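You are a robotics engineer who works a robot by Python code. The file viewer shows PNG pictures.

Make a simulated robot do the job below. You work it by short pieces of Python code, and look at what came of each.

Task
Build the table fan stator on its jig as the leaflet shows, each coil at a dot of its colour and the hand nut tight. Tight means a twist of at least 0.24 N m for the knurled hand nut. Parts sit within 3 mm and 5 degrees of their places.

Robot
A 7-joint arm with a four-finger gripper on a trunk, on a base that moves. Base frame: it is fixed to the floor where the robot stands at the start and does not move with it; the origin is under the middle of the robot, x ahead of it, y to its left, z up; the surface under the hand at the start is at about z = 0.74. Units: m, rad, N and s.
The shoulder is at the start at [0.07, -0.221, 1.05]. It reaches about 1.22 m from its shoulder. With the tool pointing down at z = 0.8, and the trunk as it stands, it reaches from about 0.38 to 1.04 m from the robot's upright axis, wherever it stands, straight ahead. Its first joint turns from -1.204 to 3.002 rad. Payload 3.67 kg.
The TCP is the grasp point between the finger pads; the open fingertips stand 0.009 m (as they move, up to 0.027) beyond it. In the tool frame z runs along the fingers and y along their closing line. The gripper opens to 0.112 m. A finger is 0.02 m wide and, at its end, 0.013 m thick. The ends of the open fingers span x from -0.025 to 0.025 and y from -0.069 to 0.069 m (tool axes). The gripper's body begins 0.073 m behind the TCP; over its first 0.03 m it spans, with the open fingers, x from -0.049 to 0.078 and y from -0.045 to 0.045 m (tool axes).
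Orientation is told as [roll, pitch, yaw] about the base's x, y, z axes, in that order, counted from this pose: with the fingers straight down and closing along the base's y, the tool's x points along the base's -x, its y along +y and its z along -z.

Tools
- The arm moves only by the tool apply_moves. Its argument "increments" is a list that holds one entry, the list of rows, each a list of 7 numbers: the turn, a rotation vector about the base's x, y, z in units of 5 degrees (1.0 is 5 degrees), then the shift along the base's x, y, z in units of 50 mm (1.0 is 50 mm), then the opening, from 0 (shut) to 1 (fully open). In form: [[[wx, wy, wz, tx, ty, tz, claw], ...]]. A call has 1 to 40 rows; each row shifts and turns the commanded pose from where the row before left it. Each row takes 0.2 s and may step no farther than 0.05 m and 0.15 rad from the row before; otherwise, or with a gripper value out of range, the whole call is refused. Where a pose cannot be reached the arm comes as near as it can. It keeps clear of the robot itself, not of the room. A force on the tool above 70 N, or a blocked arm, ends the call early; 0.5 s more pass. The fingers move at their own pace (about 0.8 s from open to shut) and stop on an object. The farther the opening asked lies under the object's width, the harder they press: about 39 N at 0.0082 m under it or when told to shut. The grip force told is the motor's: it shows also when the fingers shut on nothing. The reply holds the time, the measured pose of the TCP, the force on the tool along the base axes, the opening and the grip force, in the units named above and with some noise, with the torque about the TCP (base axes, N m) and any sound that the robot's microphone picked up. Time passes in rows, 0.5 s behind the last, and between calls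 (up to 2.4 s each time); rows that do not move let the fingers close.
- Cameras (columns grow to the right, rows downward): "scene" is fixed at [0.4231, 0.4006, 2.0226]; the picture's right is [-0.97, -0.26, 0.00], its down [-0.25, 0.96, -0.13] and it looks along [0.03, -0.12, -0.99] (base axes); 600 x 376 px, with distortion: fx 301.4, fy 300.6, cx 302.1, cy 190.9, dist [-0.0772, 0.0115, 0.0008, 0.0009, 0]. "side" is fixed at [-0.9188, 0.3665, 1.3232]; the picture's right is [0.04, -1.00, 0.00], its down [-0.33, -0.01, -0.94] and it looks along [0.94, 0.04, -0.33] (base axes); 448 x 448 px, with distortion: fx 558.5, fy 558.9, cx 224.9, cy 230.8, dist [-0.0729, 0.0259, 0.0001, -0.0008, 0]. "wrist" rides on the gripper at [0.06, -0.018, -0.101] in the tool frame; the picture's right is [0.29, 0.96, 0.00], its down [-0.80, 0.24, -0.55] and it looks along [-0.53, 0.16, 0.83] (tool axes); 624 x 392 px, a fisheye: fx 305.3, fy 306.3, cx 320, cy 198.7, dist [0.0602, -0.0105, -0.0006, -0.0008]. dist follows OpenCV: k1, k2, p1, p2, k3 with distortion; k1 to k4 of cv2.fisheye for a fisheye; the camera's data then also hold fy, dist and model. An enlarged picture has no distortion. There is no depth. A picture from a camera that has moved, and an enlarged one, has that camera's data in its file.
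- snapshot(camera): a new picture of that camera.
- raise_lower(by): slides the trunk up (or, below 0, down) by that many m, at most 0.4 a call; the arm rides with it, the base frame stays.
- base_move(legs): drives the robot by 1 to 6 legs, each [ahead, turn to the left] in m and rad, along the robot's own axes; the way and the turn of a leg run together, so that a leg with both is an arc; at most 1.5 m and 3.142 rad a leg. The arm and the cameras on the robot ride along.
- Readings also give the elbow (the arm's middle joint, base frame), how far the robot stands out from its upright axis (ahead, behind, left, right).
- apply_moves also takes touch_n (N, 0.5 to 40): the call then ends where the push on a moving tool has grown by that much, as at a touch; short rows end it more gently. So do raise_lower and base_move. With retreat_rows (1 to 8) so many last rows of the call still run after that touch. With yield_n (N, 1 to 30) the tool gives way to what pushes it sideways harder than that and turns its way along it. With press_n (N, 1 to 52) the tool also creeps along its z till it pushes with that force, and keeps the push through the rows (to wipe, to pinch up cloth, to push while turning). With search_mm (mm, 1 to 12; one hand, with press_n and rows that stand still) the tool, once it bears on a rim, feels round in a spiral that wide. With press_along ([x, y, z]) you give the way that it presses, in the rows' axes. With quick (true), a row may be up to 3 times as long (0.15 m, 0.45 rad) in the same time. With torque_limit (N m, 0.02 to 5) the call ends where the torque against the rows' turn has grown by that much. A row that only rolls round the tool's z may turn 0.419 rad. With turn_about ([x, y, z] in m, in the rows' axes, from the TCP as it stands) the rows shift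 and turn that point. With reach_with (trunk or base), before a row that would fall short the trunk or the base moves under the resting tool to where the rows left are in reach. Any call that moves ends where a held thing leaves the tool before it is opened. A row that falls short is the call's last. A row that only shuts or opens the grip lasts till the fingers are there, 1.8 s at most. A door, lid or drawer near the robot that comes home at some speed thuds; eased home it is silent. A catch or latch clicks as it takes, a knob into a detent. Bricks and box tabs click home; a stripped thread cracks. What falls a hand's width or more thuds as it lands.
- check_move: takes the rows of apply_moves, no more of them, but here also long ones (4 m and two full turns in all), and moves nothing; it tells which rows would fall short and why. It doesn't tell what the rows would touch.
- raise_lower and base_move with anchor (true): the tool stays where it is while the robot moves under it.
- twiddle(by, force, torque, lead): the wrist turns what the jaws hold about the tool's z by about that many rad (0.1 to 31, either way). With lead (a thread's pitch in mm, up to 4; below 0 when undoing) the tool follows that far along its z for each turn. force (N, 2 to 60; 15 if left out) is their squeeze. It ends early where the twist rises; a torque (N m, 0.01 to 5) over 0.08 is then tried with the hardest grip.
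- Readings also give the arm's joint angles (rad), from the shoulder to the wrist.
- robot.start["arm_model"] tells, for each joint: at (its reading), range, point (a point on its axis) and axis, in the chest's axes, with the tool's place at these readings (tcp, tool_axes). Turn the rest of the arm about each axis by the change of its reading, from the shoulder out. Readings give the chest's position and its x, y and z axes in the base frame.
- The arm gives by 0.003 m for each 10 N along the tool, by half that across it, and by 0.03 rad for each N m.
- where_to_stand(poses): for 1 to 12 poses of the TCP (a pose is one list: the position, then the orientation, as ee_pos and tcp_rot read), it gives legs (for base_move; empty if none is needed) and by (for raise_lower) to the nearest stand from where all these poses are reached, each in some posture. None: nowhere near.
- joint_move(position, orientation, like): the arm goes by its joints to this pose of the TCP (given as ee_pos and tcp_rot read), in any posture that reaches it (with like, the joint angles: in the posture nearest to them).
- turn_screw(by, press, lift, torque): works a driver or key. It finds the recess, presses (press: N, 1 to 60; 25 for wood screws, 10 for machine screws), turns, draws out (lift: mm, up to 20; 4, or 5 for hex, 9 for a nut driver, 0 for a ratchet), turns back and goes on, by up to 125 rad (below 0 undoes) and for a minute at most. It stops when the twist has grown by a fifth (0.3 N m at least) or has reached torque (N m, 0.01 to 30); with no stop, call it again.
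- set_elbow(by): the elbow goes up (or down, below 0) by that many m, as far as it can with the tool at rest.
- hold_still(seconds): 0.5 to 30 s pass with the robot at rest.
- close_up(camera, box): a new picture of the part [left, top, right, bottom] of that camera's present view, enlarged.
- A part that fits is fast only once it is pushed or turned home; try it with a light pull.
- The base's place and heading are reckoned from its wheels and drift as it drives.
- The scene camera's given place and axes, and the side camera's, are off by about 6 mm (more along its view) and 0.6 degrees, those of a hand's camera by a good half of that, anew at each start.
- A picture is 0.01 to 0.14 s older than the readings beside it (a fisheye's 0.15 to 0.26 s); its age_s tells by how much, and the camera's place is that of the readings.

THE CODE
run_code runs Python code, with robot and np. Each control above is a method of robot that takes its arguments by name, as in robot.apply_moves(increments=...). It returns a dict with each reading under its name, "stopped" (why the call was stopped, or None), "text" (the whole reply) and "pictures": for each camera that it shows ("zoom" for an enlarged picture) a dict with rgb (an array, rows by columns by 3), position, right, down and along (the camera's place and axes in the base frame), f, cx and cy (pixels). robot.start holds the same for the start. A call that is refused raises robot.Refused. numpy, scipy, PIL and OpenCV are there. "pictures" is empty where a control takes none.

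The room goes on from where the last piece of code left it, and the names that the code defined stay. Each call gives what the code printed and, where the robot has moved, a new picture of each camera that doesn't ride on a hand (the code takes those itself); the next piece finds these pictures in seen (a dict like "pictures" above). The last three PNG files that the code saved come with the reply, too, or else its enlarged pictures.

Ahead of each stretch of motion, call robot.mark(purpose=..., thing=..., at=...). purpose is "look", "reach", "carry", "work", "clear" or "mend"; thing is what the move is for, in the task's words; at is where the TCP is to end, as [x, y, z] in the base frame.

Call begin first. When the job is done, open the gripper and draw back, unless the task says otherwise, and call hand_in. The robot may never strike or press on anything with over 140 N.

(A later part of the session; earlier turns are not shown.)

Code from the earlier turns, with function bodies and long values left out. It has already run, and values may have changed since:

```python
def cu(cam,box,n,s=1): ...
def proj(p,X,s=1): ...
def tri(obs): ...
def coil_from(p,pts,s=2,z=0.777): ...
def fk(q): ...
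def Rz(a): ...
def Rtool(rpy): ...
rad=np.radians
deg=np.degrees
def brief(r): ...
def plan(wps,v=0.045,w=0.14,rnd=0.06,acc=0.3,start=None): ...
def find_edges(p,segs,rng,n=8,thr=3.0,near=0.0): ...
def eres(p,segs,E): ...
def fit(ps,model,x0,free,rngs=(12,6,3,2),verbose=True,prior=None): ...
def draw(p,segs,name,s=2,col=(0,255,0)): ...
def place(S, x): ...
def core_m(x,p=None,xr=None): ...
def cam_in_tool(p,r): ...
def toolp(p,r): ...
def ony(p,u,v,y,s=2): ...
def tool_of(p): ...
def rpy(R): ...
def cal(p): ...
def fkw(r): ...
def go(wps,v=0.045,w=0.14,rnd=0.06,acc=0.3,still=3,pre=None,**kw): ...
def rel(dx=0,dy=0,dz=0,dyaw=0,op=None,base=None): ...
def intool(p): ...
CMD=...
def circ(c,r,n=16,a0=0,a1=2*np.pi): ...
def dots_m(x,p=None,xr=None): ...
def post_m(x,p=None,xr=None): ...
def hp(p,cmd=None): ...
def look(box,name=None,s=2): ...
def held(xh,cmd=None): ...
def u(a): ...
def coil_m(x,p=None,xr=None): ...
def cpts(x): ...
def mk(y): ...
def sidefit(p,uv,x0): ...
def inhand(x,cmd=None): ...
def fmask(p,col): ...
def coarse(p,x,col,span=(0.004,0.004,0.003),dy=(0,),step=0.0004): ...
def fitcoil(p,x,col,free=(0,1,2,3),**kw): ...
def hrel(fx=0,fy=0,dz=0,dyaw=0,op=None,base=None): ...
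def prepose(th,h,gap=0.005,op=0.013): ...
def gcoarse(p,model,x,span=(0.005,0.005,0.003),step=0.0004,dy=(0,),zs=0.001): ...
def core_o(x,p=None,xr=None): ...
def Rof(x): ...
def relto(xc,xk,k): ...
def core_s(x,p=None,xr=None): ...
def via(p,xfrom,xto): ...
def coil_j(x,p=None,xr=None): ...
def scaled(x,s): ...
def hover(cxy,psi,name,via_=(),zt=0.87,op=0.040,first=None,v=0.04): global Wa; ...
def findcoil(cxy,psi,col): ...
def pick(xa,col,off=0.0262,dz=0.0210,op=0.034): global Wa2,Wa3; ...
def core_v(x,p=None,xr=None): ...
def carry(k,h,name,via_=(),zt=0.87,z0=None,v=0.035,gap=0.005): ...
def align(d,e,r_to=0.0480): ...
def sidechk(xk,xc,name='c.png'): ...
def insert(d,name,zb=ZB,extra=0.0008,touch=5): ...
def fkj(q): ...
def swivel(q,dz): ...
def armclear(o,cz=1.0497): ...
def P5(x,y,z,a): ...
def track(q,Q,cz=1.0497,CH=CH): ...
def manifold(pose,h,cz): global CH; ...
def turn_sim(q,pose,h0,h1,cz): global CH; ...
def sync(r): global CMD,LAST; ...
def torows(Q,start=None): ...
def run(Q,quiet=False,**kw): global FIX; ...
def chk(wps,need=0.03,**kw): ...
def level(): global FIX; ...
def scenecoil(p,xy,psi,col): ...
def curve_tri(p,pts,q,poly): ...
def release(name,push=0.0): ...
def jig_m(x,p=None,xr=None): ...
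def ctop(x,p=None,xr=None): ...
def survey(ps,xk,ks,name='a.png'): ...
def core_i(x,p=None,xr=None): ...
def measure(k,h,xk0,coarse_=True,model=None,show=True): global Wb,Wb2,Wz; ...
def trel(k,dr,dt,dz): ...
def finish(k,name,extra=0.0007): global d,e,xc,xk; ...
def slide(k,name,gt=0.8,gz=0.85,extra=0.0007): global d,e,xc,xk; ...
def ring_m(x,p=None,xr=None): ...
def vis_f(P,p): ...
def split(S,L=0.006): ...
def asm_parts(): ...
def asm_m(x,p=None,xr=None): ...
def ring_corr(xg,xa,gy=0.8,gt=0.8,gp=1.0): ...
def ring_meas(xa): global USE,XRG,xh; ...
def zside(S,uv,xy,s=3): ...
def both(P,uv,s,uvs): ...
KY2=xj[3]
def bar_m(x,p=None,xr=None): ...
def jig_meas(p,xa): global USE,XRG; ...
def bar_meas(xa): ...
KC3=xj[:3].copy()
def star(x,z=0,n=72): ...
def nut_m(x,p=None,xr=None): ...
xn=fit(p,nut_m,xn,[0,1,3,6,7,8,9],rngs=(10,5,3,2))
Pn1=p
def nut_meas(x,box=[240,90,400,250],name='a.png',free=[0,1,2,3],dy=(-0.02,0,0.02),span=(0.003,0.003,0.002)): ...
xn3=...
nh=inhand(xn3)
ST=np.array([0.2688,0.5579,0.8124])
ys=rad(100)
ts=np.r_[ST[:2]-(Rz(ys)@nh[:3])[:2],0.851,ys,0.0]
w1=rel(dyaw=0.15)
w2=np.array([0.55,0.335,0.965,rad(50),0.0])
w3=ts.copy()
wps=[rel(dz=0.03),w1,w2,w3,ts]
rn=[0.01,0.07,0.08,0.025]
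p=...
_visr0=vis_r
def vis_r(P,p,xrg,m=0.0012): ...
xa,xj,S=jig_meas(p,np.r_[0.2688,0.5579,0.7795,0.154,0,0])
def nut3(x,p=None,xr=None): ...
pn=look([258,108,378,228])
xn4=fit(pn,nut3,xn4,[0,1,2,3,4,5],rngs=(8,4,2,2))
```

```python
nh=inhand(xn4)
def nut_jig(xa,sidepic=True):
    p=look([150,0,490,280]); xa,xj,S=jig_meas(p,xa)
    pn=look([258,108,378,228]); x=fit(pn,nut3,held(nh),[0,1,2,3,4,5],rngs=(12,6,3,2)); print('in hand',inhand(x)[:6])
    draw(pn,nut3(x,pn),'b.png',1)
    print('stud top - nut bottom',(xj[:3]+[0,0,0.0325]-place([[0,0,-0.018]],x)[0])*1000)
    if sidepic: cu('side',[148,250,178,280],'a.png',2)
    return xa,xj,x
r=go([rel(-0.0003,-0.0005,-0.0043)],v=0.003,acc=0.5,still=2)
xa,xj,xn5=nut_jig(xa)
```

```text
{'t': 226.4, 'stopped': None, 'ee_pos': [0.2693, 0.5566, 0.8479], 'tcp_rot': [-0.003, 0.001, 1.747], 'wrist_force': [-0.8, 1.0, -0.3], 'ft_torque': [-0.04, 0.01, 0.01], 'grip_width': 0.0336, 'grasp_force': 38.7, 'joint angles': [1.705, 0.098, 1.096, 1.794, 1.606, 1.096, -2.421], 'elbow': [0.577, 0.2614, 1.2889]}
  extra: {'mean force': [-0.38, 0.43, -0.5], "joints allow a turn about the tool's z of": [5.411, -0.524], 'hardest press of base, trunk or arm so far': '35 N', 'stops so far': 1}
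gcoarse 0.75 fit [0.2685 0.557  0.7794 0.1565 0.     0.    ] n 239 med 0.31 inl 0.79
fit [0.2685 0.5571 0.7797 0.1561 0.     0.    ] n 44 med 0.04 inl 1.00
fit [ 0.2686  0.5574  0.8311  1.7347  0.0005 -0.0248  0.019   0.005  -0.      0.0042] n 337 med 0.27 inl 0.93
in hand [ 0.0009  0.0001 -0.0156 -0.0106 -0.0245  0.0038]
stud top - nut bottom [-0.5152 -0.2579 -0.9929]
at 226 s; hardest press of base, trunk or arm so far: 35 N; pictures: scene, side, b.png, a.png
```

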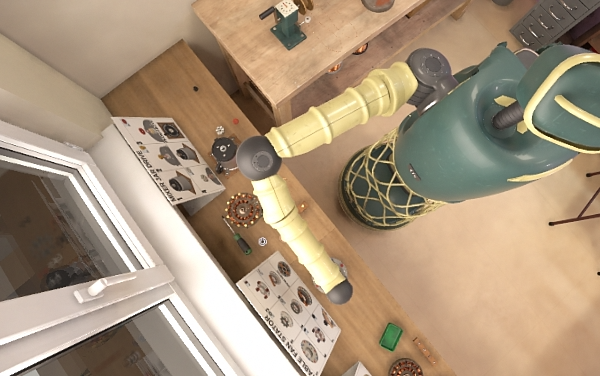

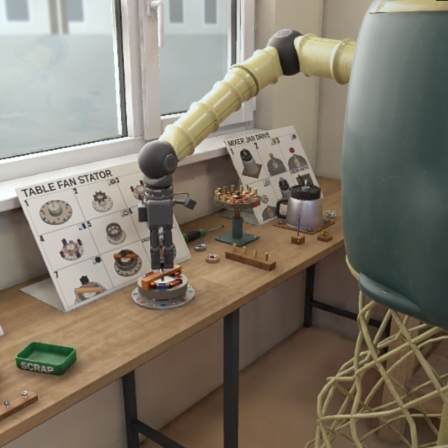

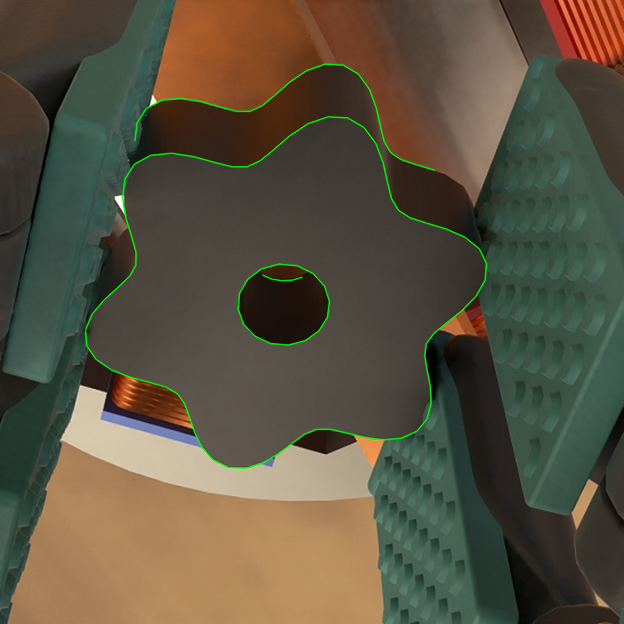

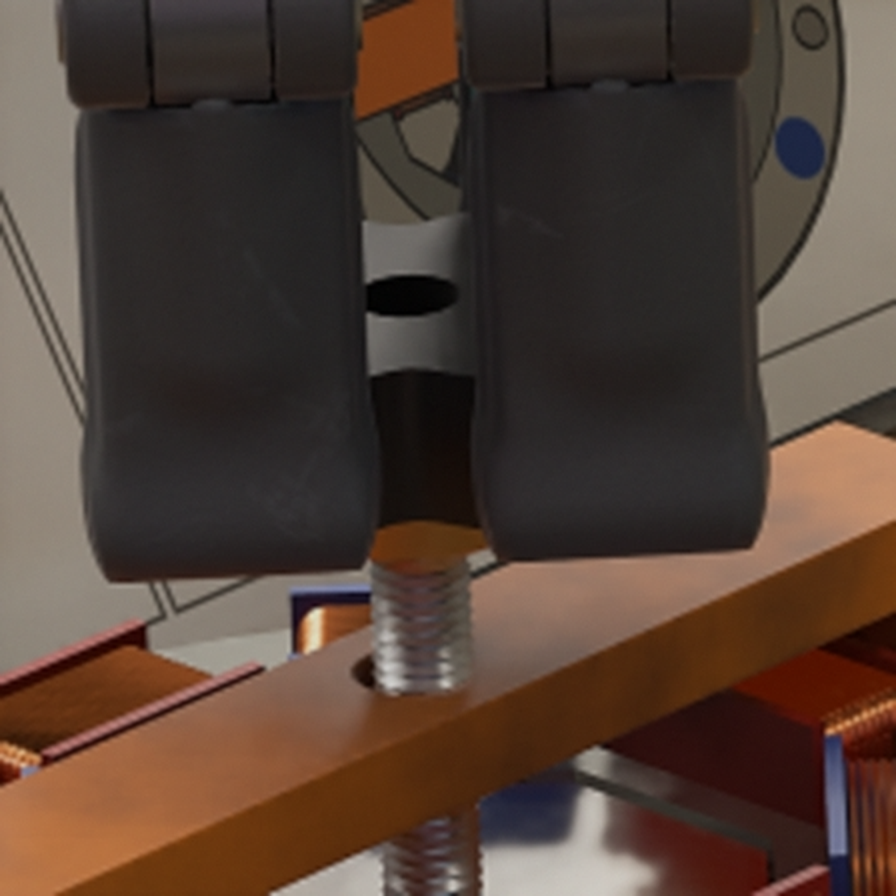

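```python
q1=rel(-0.0003,0,-0.0008); q2=rel(dz=-0.007,base=q1)
r=run(np.vstack([q1,np.linspace(q1,q2,8)[1:]]),touch_n=4); print(CMD)
xa,xj,xn5=nut_jig(xa)
```

```text
{'t': 228.2, 'stopped': None, 'ee_pos': [0.269, 0.5567, 0.8401], 'tcp_rot': [0.0, -0.001, 1.747], 'wrist_force': [0.1, 1.3, 2.5], 'ft_torque': [0.03, 0.11, -0.04], 'grip_width': 0.0336, 'grasp_force': 38.9, 'joint angles': [1.696, 0.094, 1.091, 1.789, 1.597, 1.089, -2.419], 'elbow': [0.5769, 0.26, 1.2861]}
  extra: {"joints allow a turn about the tool's z of": [5.411, -0.524], 'hardest press of base, trunk or arm so far': '35 N', 'stops so far': 1}
[0.2685 0.5565 0.8389 1.7453 0.    ]
gcoarse 0.76 fit [0.2684 0.5571 0.7789 0.1551 0.     0.    ] n 237 med 0.28 inl 0.84
fit [0.2683 0.5571 0.7793 0.1558 0.     0.    ] n 43 med 0.03 inl 1.00
fit [ 0.2683  0.5573  0.8231  1.7355  0.0006 -0.0017  0.019   0.005  -0.      0.0042] n 329 med 0.24 inl 0.93
in hand [ 0.0008  0.0001 -0.0158 -0.0098 -0.0017 -0.0003]
stud top - nut bottom [-0.0263 -0.1583  6.7098]
at 228 s; hardest press of base, trunk or arm so far: 35 N; pictures: scene, side, b.png, a.png
```

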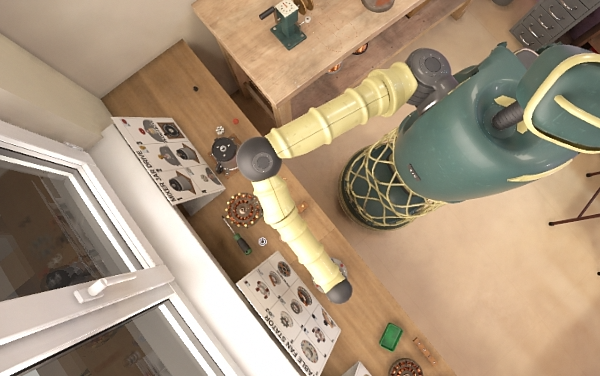

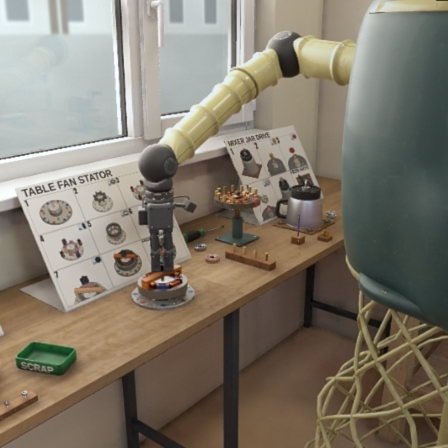

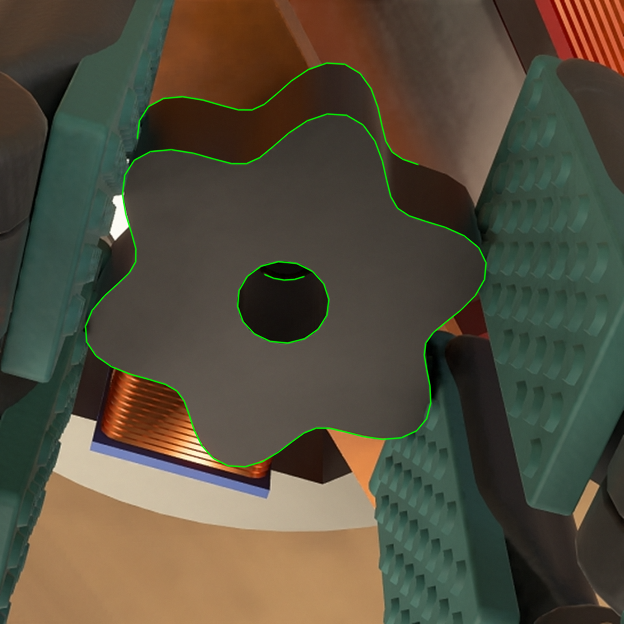

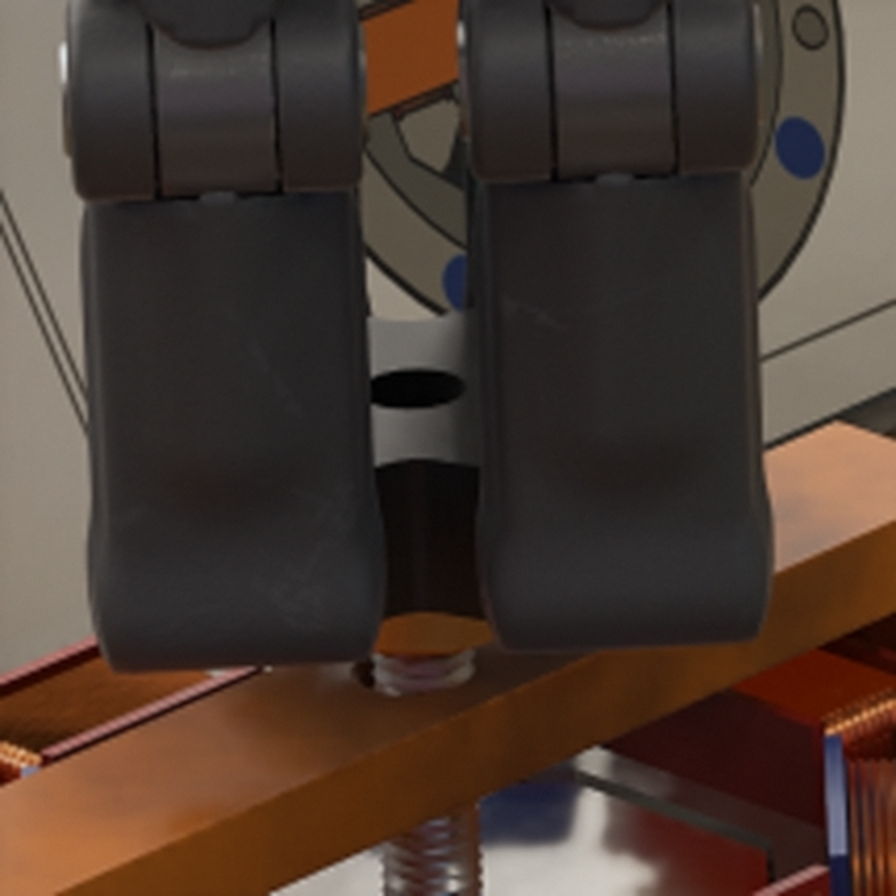

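```python
robot.mark(purpose='work',thing='hand nut',at=[float(CMD[0]),float(CMD[1]),0.833])
def rollrows(ang,op,wmax=0.40,dz=0,ramp=(0.4,0.75)):
    n=max(0,int(np.ceil(abs(ang)/wmax-2*sum(ramp)))); w=np.r_[ramp,np.ones(n),ramp[::-1]]; w=w/w.sum()
    return [[0,0,float(deg(ang*k)/5),0,0,float(dz*k/0.05),float(op/0.112)] for k in w]
rows=rollrows(-rad(300),0.0,wmax=0.33)
ta=[float(v) for v in Rz(CMD[3])@[0.0006,0.0001,0]]
try:
    r=robot.apply_moves(increments=[rows],press_n=5,torque_limit=0.25,turn_about=ta)
except robot.Refused as e:
    print('refused',e)
    r=robot.apply_moves(increments=[rows],press_n=5,torque_limit=0.25)
print(r['text'])
CMD[3]-=r['joint angles'][6]-LAST['joint angles'][6]; sync(r); print(CMD)
p=look([150,0,490,280],'a.png')
cu('side',[126,228,200,302],'b.png',2)
```

```text
t: 232.8
ee_pos: [0.2687, 0.5577, 0.839]
tcp_rot: [-0.002, 0.001, 2.797]
wrist_force: [-0.4, -0.6, 5.6]
ft_torque: [0.04, 0.02, 0.03]
grip_width: 0.0336
grasp_force: 38.9
joint angles: [1.822, 0.016, 0.951, 1.787, 1.721, 0.929, 2.796]
elbow: [0.5436, 0.2824, 1.3427]
joints allow a turn about the tool's z of: [0.175, -5.76]
trunk travel left (down, up): [-0.683, 0.157]
robot x, y, heading: [0.0037, 0.0005, 0.81]
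stands out: [0.672, 0.28, 0.3, 0.304]
chest position: [0.0, -0.0003, 1.2356]
chest axes: [[0.6882, 0.7256, 0.0001], [-0.7256, 0.6882, 0.0002], [0.0001, -0.0002, 1.0]]
hardest press of base, trunk or arm so far: 35 N
stops so far: 1
{'t': 232.8, 'stopped': None, 'ee_pos': [0.2687, 0.5577, 0.839], 'tcp_rot': [-0.002, 0.001, 2.797], 'wrist_force': [-0.4, -0.6, 5.6], 'ft_torque': [0.04, 0.02, 0.03], 'grip_width': 0.0336, 'grasp_force': 38.9, 'joint angles': [1.822, 0.016, 0.951, 1.787, 1.721, 0.929, 2.796], 'elbow': [0.5436, 0.2824, 1.3427]}
  extra: {"joints allow a turn about the tool's z of": [0.175, -5.76], 'hardest press of base, trunk or arm so far': '35 N', 'stops so far': 1}
[ 0.2687  0.5577  0.839  -3.4862  0.    ]
at 233 s; hardest press of base, trunk or arm so far: 35 N; pictures: scene, side, a.png, b.png
```

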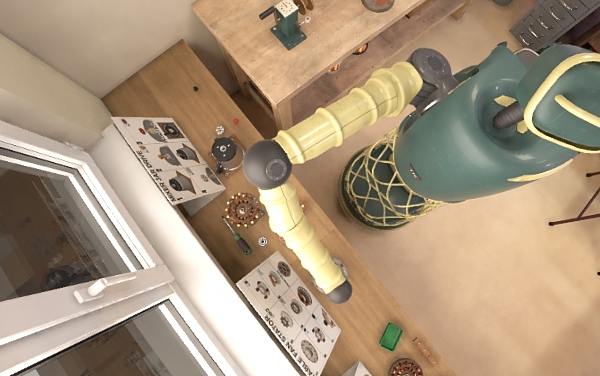

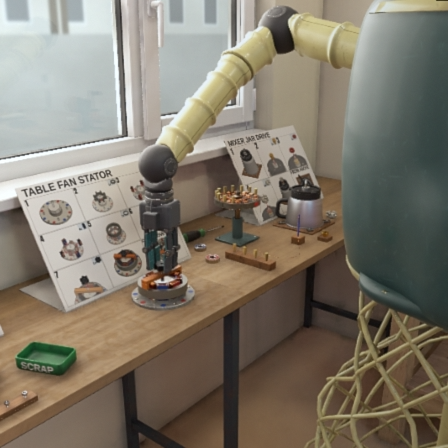

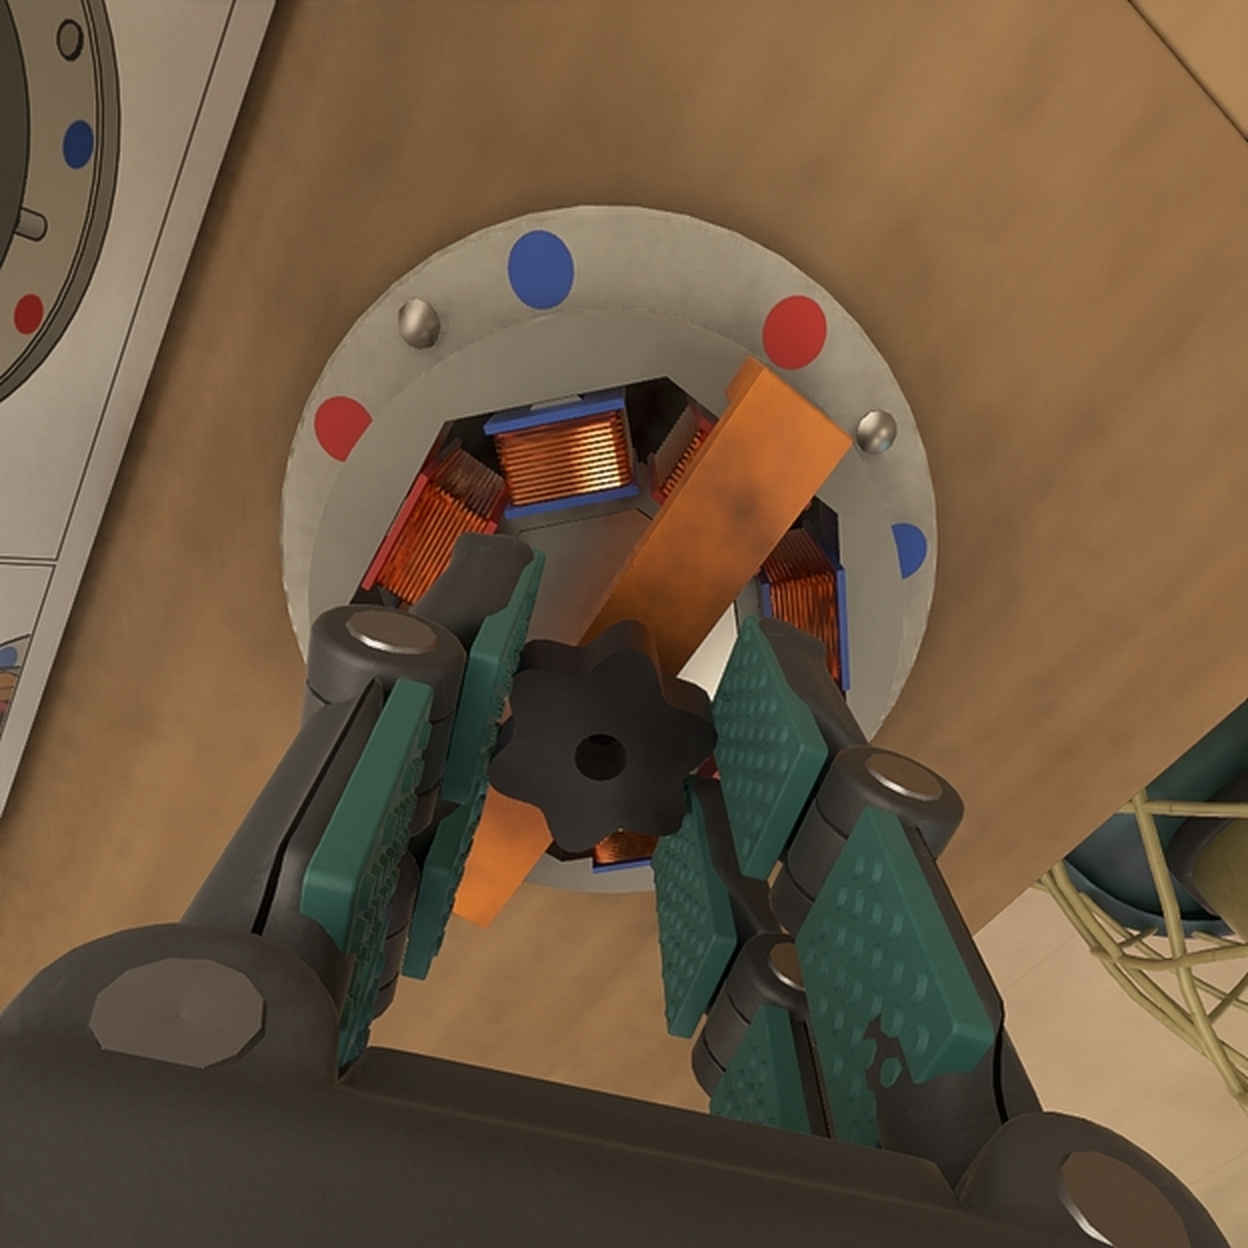

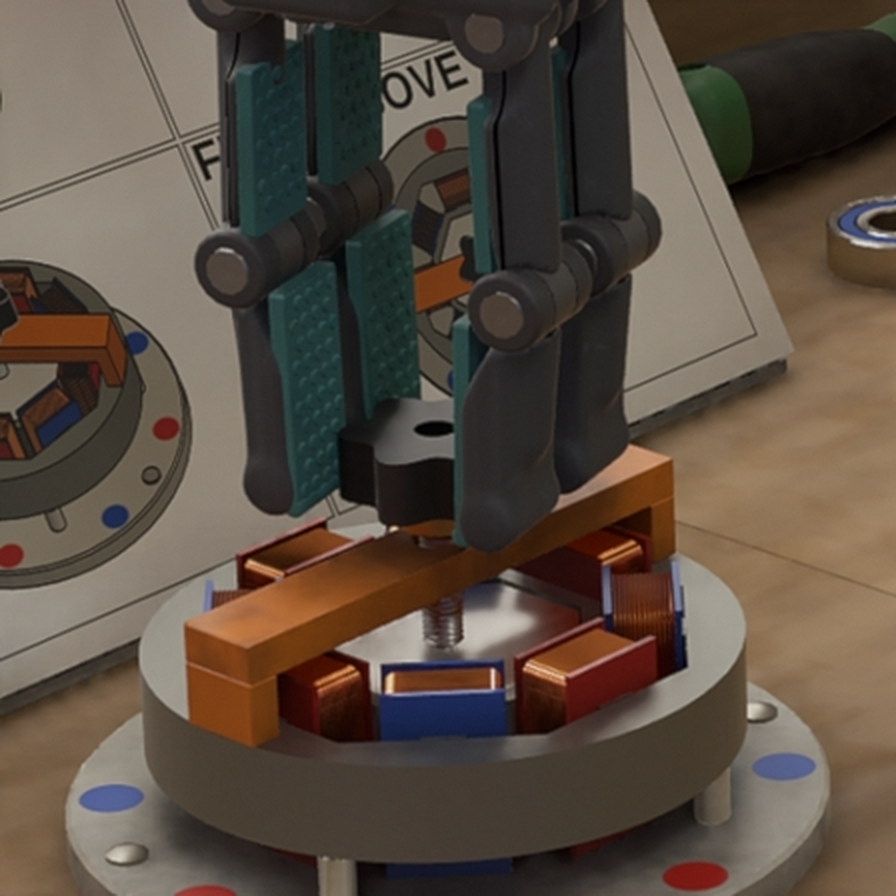

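```python
def nut_state(xa,yawn=None,pic=False):
    p=look([150,0,490,280]); xa,xj,S=jig_meas(p,xa)
    x0=held(nh); x0[4:6]=0; x0[:2]=xj[:2]; x0[2]=xj[2]+nut_state.h
    if yawn is not None: x0[3]=yawn
    pn=look([245,95,395,245]); x=gcoarse(pn,nut3,x0,span=(0.0012,0.0012,0.003),dy=np.arange(-0.12,0.121,0.03),zs=0.0005)
    x=fit(pn,nut3,x,[0,1,2,3,4,5],rngs=(6,3,2)); nut_state.h=x[2]-xj[2]
    print('in hand',inhand(x)[:6],'nut top over core top %.2f mm'%(nut_state.h*1000),'xy',(x[:2]-xj[:2])*1000)
    if pic: draw(pn,nut3(x,pn),'b.png',1)
    return xa,xj,x
nut_state.h=0.0428
xa,xj,xn6=nut_state(xa)
rows=[[0,0,0,0,0,0,0.047/0.112]]+rollrows(rad(300),0.047,wmax=0.41)
r=robot.apply_moves(increments=[rows])
CMD[3]-=r['joint angles'][6]-LAST['joint angles'][6]; CMD[4]=0.047; sync(r); print(CMD)
xa,xj,xn6=nut_state(xa,pic=True)
cu('side',[148,250,178,280],'a.png',2)
```

```text
gcoarse 0.71 fit [0.2684 0.5579 0.7799 0.1369 0.     0.    ] n 236 med 0.41 inl 0.90
fit [0.2682 0.558  0.7805 0.1391 0.     0.    ] n 42 med 0.03 inl 1.00
gcoarse 0.72 fit [ 0.268   0.558   0.8232 -3.4946 -0.0014  0.0016  0.019   0.005  -0.      0.0042] n 245 med 0.19 inl 0.95
in hand [ 0.0007 -0.0001 -0.0158 -0.0084  0.0018 -0.0011] nut top over core top 42.63 mm xy [-0.1633  0.0225]
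{'t': 237.2, 'stopped': None, 'ee_pos': [0.2696, 0.5569, 0.8363], 'tcp_rot': [-0.008, -0.003, 1.75], 'wrist_force': [-0.2, 0.3, 1.0], 'ft_torque': [0.02, 0.01, -0.03], 'grip_width': 0.0469, 'grasp_force': 0.1, 'joint angles': [1.707, 0.086, 1.072, 1.789, 1.599, 1.072, -2.417], 'elbow': [0.5747, 0.2651, 1.2887]}
  extra: {"joints allow a turn about the tool's z of": [5.411, -0.524], 'hardest press of base, trunk or arm so far': '35 N', 'stops so far': 1}
[0.2696 0.5569 0.8363 1.75   0.047 ]
gcoarse 0.61 fit [0.2697 0.5568 0.7791 0.1603 0.     0.    ] n 241 med 0.50 inl 0.81
fit [0.2696 0.5572 0.7803 0.1665 0.     0.    ] n 38 med 0.03 inl 1.00
gcoarse 0.74 fit [ 0.2694  0.5572  0.823   1.7504  0.0035 -0.0017  0.019   0.005  -0.      0.0042] n 257 med 0.18 inl 0.98
in hand [ 0.0003  0.0002 -0.0133  0.0004 -0.0023 -0.0031] nut top over core top 42.69 mm xy [-0.2655 -0.0033]
at 237 s; hardest press of base, trunk or arm so far: 35 N; pictures: scene, side, b.png, a.png
```

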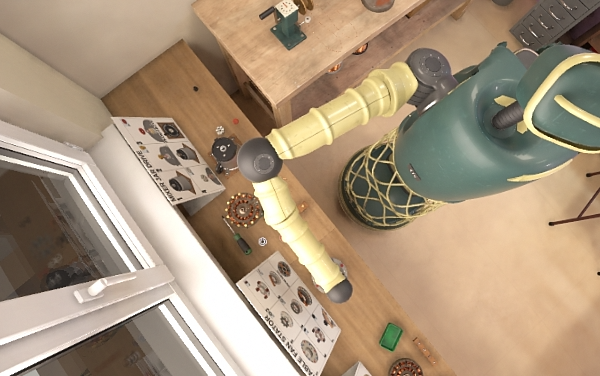

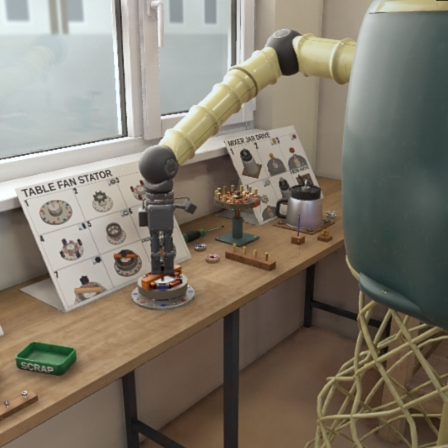

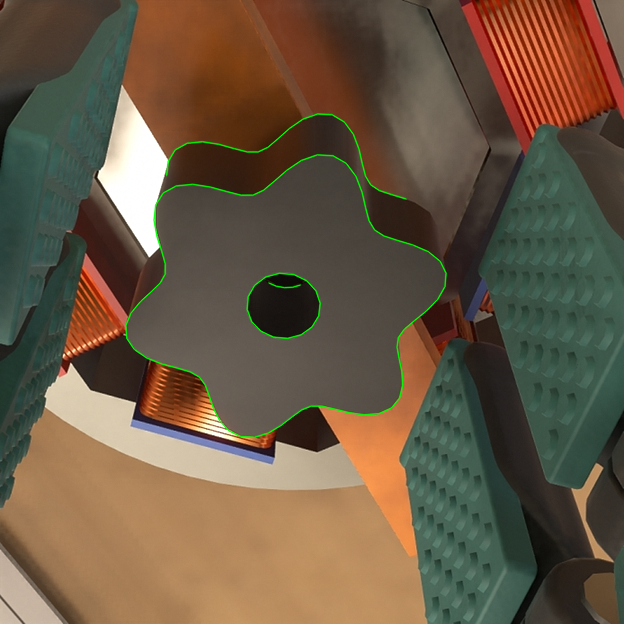

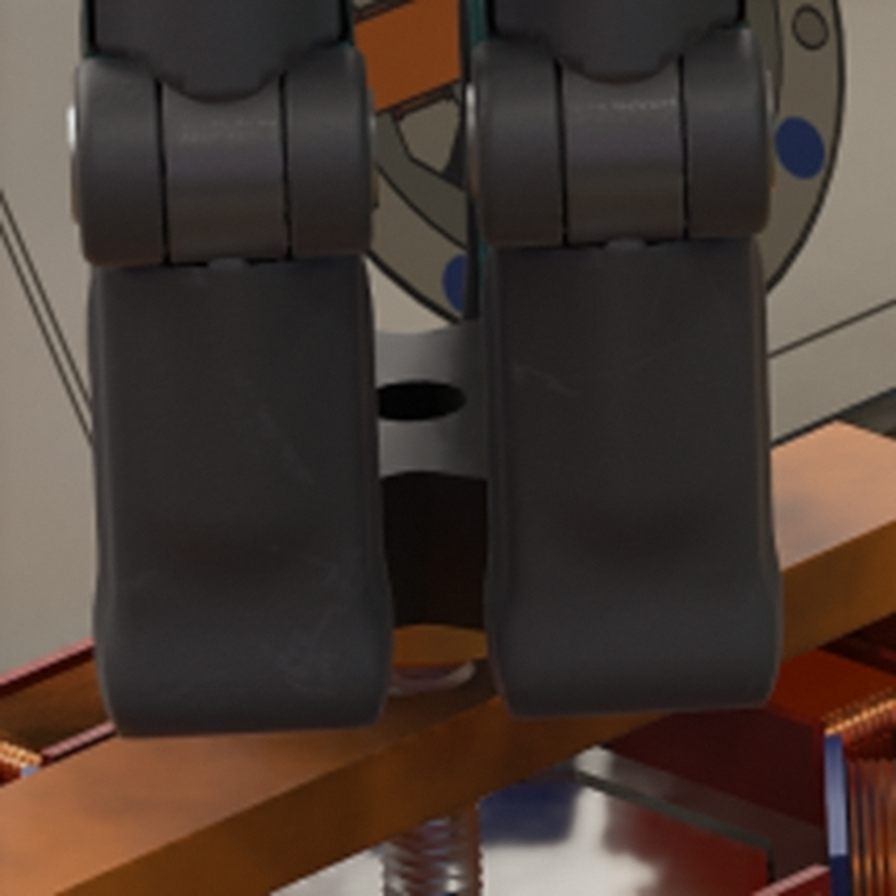

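```python
Sz=cu('side',[148,250,178,280],'a.png',1); print(Sz['f'])
for uv in [(418,402),(410,675),(418,388)]: print(zside(Sz,uv,ST[:2],2))
p=look([150,0,490,280])
def bar_v(x,p=None,xr=None):
    S=bar_m(x); Sr=bar_m(x if xr is None else xr); return S[vis_f(Sr[:,0],p)&vis_f(Sr[:,1],p)]
x=fit(p,bar_v,np.r_[xj[:2],xj[2]+0.019,xj[3]-np.pi/4,0,0,0.058,0.009,0.0046],[0,1,2,3],rngs=(6,3,2)); print((x[:3]-xj[:3])*1000,x[3]-xj[3]+np.pi/4)
Sy=cu('side',[136,268,166,298],'b.png',2)
```

```text
8299.0
[0.2685 0.5595 0.8225]
[0.2683 0.561  0.7994]
[0.2685 0.5595 0.8237]
fit [ 0.2697  0.5579  0.7991 -0.6174  0.      0.      0.058   0.009   0.0046] n 44 med 0.11 inl 0.98
[ 0.0949  0.7688 18.828 ] 0.001560833718489807
at 237 s; hardest press of base, trunk or arm so far: 35 N; pictures: a.png, b.png
```

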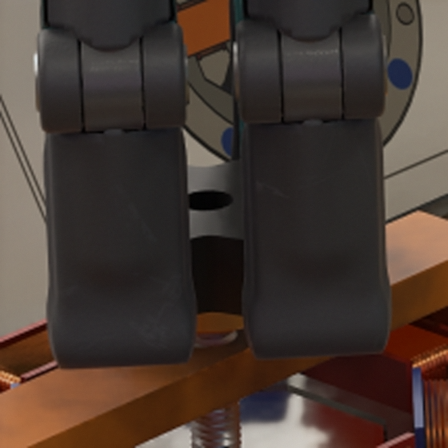

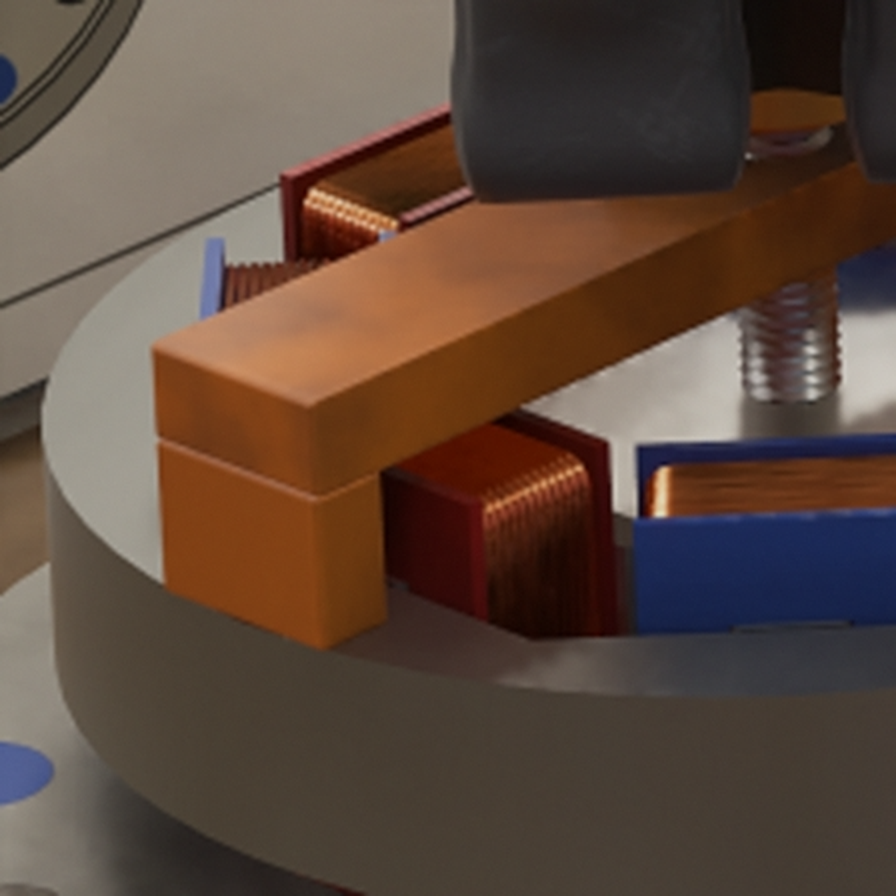

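```python
def do(rows,**kw):
    r=robot.apply_moves(increments=[rows],**kw)
    CMD[3]-=r['joint angles'][6]-LAST['joint angles'][6]; CMD[4]=rows[-1][6]*0.112; sync(r); return r
def stroke(ang=300,lim=0.15,wmax=0.41):
    try: return do([[0,0,0,0,0,0,0.0]]+rollrows(-rad(ang),0.0,wmax=wmax,dz=-0.00125*ang/360),torque_limit=lim)
    except robot.Refused as e:
        print('refused',e); return do([[0,0,0,0,0,0,0.0]]+rollrows(-rad(ang),0.0,wmax=wmax),torque_limit=lim,press_n=2)
r=stroke()
xa,xj,xn6=nut_state(xa,pic=True)
cu('side',[126,228,200,302],'a.png',2)
```

```text
{'t': 241.1, 'stopped': None, 'ee_pos': [0.2681, 0.5583, 0.835], 'tcp_rot': [-0.005, -0.001, 2.797], 'wrist_force': [-4.4, -0.7, -0.2], 'ft_torque': [0.06, 0.01, 0.04], 'grip_width': 0.0337, 'grasp_force': 38.1, 'joint angles': [1.81, 0.023, 0.955, 1.787, 1.703, 0.93, 2.803], 'elbow': [0.5468, 0.2833, 1.3364]}
  extra: {"joints allow a turn about the tool's z of": [0.175, -5.76], 'hardest press of base, trunk or arm so far': '35 N', 'stops so far': 1}
gcoarse 0.69 fit [0.2679 0.5586 0.7792 0.1434 0.     0.    ] n 224 med 0.39 inl 0.93
fit [0.2678 0.5586 0.78   0.1453 0.     0.    ] n 38 med 0.03 inl 1.00
gcoarse 0.68 fit [ 0.2676  0.5587  0.8215 -3.5009 -0.0026  0.0016  0.019   0.005  -0.      0.0042] n 250 med 0.20 inl 0.94
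in hand [ 0.0006 -0.0002 -0.0135 -0.0147  0.003  -0.0006] nut top over core top 41.52 mm xy [-0.2191  0.0818]
at 241 s; hardest press of base, trunk or arm so far: 35 N; pictures: scene, side, b.png, a.png
```

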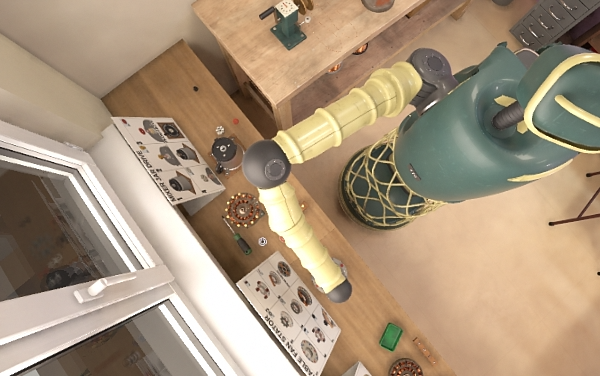

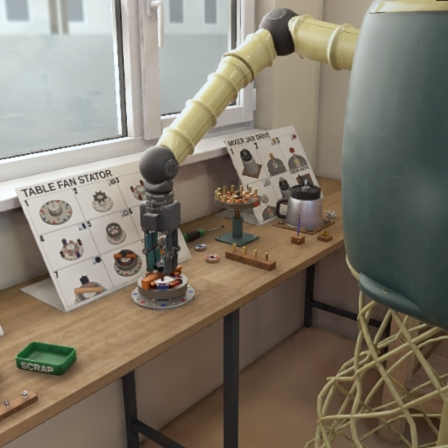

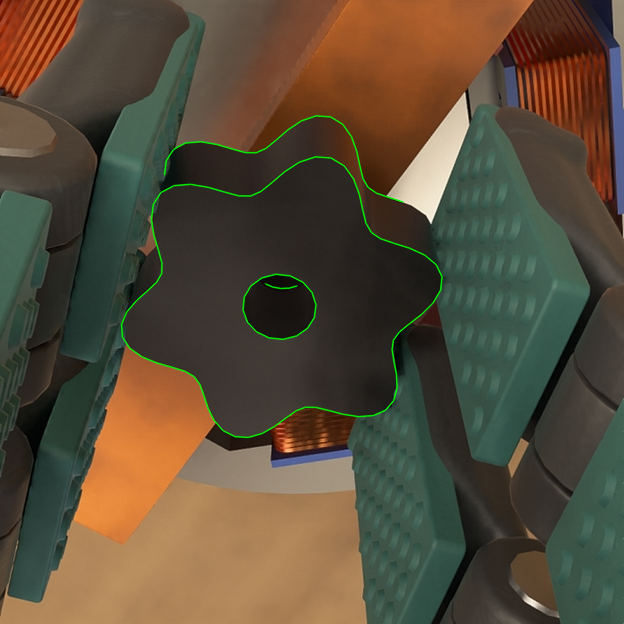

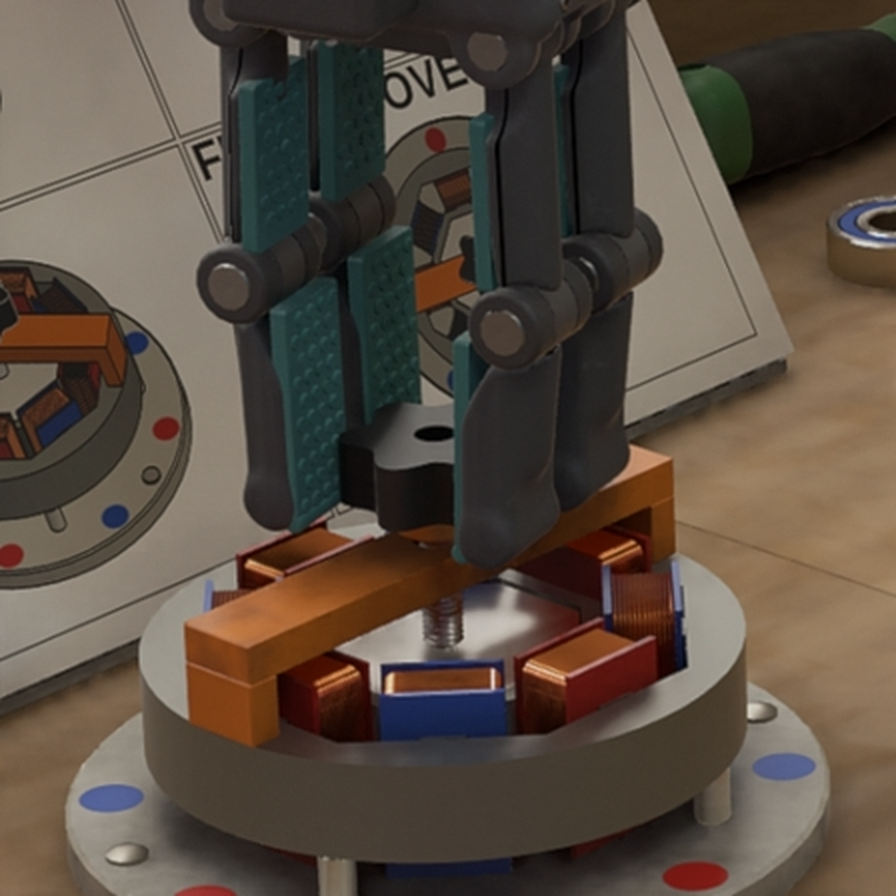

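```python
def back(ang=300,dz=0.0005): return do([[0,0,0,0,0,0,0.047/0.112]]+rollrows(rad(ang),0.047,wmax=0.41,dz=dz))
for i in range(2):
    r=back()
    xa,xj,xn6=nut_state(xa); h=inhand(xn6)
    if r['stopped'] or np.linalg.norm(h[:2])>0.0022 or abs(h[3])>0.08: print('check'); break
    r=stroke()
    xa,xj,xn6=nut_state(xa)
    if r['stopped']: break
cu('side',[126,228,200,302],'a.png',2)
```

```text
{'t': 245.0, 'stopped': None, 'ee_pos': [0.2678, 0.558, 0.8348], 'tcp_rot': [0.001, 0.003, 1.754], 'wrist_force': [0.4, 1.1, -0.5], 'ft_torque': [0.01, 0.02, 0.05], 'grip_width': 0.0472, 'grasp_force': 0.1, 'joint angles': [1.702, 0.087, 1.073, 1.784, 1.604, 1.072, -2.426], 'elbow': [0.5764, 0.2691, 1.2875]}
  extra: {"joints allow a turn about the tool's z of": [5.411, -0.524], 'hardest press of base, trunk or arm so far': '35 N', 'stops so far': 1}
gcoarse 0.51 fit [0.2673 0.5583 0.7779 0.1809 0.     0.    ] n 234 med 0.58 inl 0.80
fit [0.2672 0.5585 0.7792 0.1853 0.     0.    ] n 38 med 0.04 inl 1.00
gcoarse 0.74 fit [ 0.2672  0.5586  0.8208  1.7578  0.0021  0.0027  0.019   0.005  -0.      0.0042] n 255 med 0.17 inl 0.94
in hand [ 0.0007  0.0005 -0.014   0.0038  0.0022 -0.0026] nut top over core top 41.64 mm xy [0.06   0.0747]
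{'t': 249.6, 'stopped': None, 'ee_pos': [0.2693, 0.5584, 0.8346], 'tcp_rot': [-0.009, 0.002, 2.793], 'wrist_force': [-1.0, -0.4, -0.3], 'ft_torque': [0.01, -0.07, -0.04], 'grip_width': 0.0336, 'grasp_force': 38.9, 'joint angles': [1.81, 0.019, 0.953, 1.789, 1.7, 0.93, 2.812], 'elbow': [0.5455, 0.2834, 1.3384]}
  extra: {"joints allow a turn about the tool's z of": [0.175, -5.76], 'hardest press of base, trunk or arm so far': '35 N', 'stops so far': 1}
gcoarse 0.65 fit [0.2692 0.5588 0.7801 0.1563 0.     0.    ] n 225 med 0.39 inl 0.85
fit [0.269  0.5588 0.7809 0.1579 0.     0.    ] n 38 med 0.02 inl 1.00
gcoarse 0.69 fit [ 0.2688  0.5588  0.8214 -3.5094 -0.0016 -0.0002  0.019   0.005  -0.      0.0042] n 247 med 0.17 inl 0.92
in hand [ 0.0006 -0.0002 -0.0132 -0.0193  0.0015  0.0007] nut top over core top 40.48 mm xy [-0.2386 -0.0087]
{'t': 254.1, 'stopped': None, 'ee_pos': [0.2688, 0.5567, 0.8329], 'tcp_rot': [-0.003, 0.001, 1.75], 'wrist_force': [0.7, 0.9, -0.2], 'ft_torque': [0.0, -0.04, -0.01], 'grip_width': 0.0474, 'grasp_force': 0.0, 'joint angles': [1.698, 0.086, 1.073, 1.782, 1.597, 1.073, -2.421], 'elbow': [0.5746, 0.2661, 1.2851]}
  extra: {"joints allow a turn about the tool's z of": [5.411, -0.524], 'hardest press of base, trunk or arm so far': '35 N', 'stops so far': 1}
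gcoarse 0.71 fit [0.268  0.5567 0.7778 0.158  0.     0.    ] n 238 med 0.37 inl 0.79
fit [0.268  0.5568 0.7785 0.1585 0.     0.    ] n 40 med 0.03 inl 1.00
gcoarse 0.72 fit [ 0.2679  0.5569  0.8191  1.7272  0.0019  0.0017  0.019   0.005  -0.      0.0042] n 250 med 0.20 inl 0.94
in hand [ 0.0003  0.0008 -0.0138 -0.0228  0.0013 -0.0021] nut top over core top 40.59 mm xy [-0.0422  0.1152]
{'t': 258.2, 'stopped': None, 'ee_pos': [0.2691, 0.5571, 0.8335], 'tcp_rot': [-0.003, 0.001, 2.794], 'wrist_force': [-0.5, -1.0, 2.7], 'ft_torque': [0.0, 0.06, 0.07], 'grip_width': 0.0331, 'grasp_force': 39.2, 'joint angles': [1.792, 0.028, 0.969, 1.784, 1.689, 0.951, 2.808], 'elbow': [0.5533, 0.2793, 1.333]}
  extra: {"joints allow a turn about the tool's z of": [0.175, -5.76], 'hardest press of base, trunk or arm so far': '35 N', 'stops so far': 1}
gcoarse 0.37 fit [0.2694 0.5551 0.778  0.1303 0.     0.    ] n 156 med 0.64 inl 0.70
fit [0.2691 0.5551 0.7808 0.1275 0.     0.    ] n 26 med 0.08 inl 0.81
gcoarse 0.23 fit [ 0.2689  0.5573  0.8199 -3.5103 -0.0011  0.0026  0.019   0.005  -0.      0.0042] n 251 med 0.19 inl 0.94
in hand [ 0.0003 -0.0001 -0.0136 -0.0211  0.0019 -0.0021] nut top over core top 39.11 mm xy [-0.2641  2.2431]
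at 258 s; hardest press of base, trunk or arm so far: 35 N; pictures: scene, side, a.png
```

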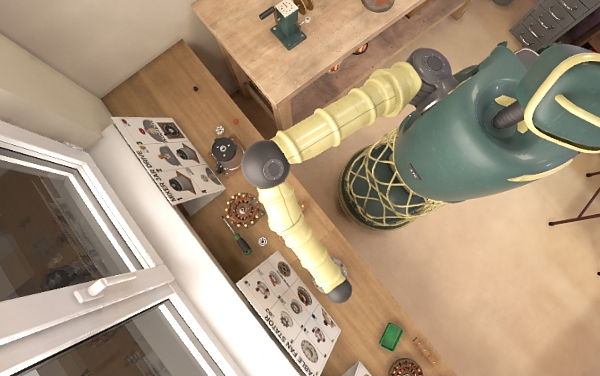

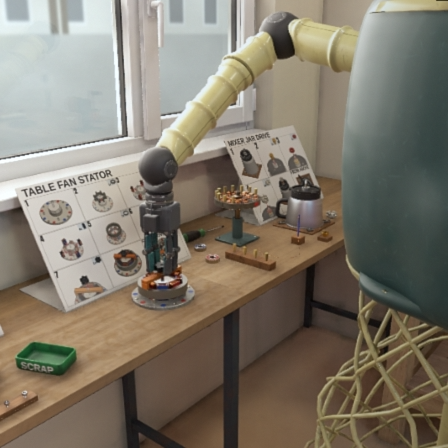

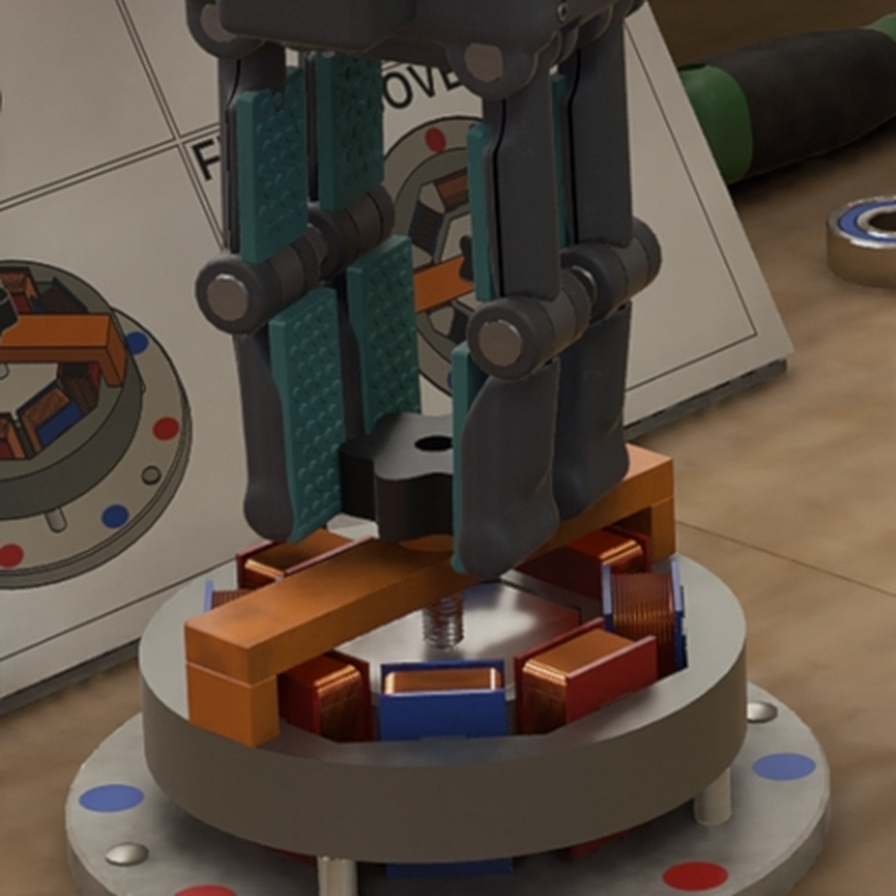

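```python
xa=np.r_[0.2688,0.5579,0.7795,0.156,0,0]
xa,xj,xn6=nut_state(xa)
r=back(dz=0.001)
xa=np.r_[0.2688,0.5579,0.7795,0.165,0,0]
xa,xj,xn6=nut_state(xa); h=inhand(xn6)
if r['stopped'] or np.linalg.norm(h[:2])>0.0022 or abs(h[3])>0.08: print('check')
else: r=stroke(wmax=0.35)
cu('side',[148,256,178,286],'a.png',2)
```

```text
gcoarse 0.38 fit [0.2694 0.5556 0.7788 0.1217 0.     0.    ] n 172 med 0.82 inl 0.66
fit [0.2689 0.5573 0.7803 0.0942 0.     0.    ] n 36 med 0.03 inl 1.00
gcoarse 0.64 fit [ 0.2689  0.5573  0.8199 -3.5104 -0.001   0.0026  0.019   0.005  -0.      0.0042] n 251 med 0.19 inl 0.95
in hand [ 0.0003 -0.0001 -0.0136 -0.0212  0.0019 -0.0021] nut top over core top 39.60 mm xy [-0.0341  0.0148]
{'t': 262.1, 'stopped': None, 'ee_pos': [0.2686, 0.5555, 0.8349], 'tcp_rot': [-0.005, -0.003, 1.752], 'wrist_force': [-0.6, 0.6, -0.9], 'ft_torque': [0.05, -0.01, 0.0], 'grip_width': 0.0474, 'grasp_force': 0.1, 'joint angles': [1.698, 0.089, 1.077, 1.787, 1.593, 1.075, -2.421], 'elbow': [0.5768, 0.2674, 1.2853]}
  extra: {"joints allow a turn about the tool's z of": [5.411, -0.524], 'hardest press of base, trunk or arm so far': '35 N', 'stops so far': 1}
gcoarse 0.72 fit [0.2675 0.5562 0.7797 0.1669 0.     0.    ] n 230 med 0.29 inl 0.81
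fit [0.2675 0.5563 0.7801 0.167  0.     0.    ] n 40 med 0.03 inl 1.00
gcoarse 0.78 fit [ 0.2675  0.5563  0.8196  1.7348  0.0028  0.003   0.019   0.005  -0.      0.0042] n 247 med 0.18 inl 0.96
in hand [ 0.001   0.001  -0.0153 -0.0172  0.0024 -0.0033] nut top over core top 39.51 mm xy [-0.0508  0.0515]
{'t': 266.1, 'stopped': 'stopped in row 17: the torque grew by the amount asked; the commanded pose is now the measured one', 'ee_pos': [0.2682, 0.558, 0.833], 'tcp_rot': [-0.003, -0.001, -2.64], 'wrist_force': [-0.2, 0.3, 0.3], 'ft_torque': [0.03, 0.08, -0.19], 'grip_width': 0.0333, 'grasp_force': 38.5, 'joint angles': [1.766, 0.049, 1.0, 1.784, 1.667, 0.983, 1.957], 'elbow': [0.5572, 0.2759, 1.3174]}
  extra: {"joints allow a turn about the tool's z of": [1.047, -4.887], 'hardest press of base, trunk or arm so far': '35 N', 'stops so far': 1, 'stopped in row 17': 'the torque grew by the amount asked; the commanded pose is now the measured one'}
at 266 s; hardest press of base, trunk or arm so far: 35 N; pictures: scene, side, a.png
```

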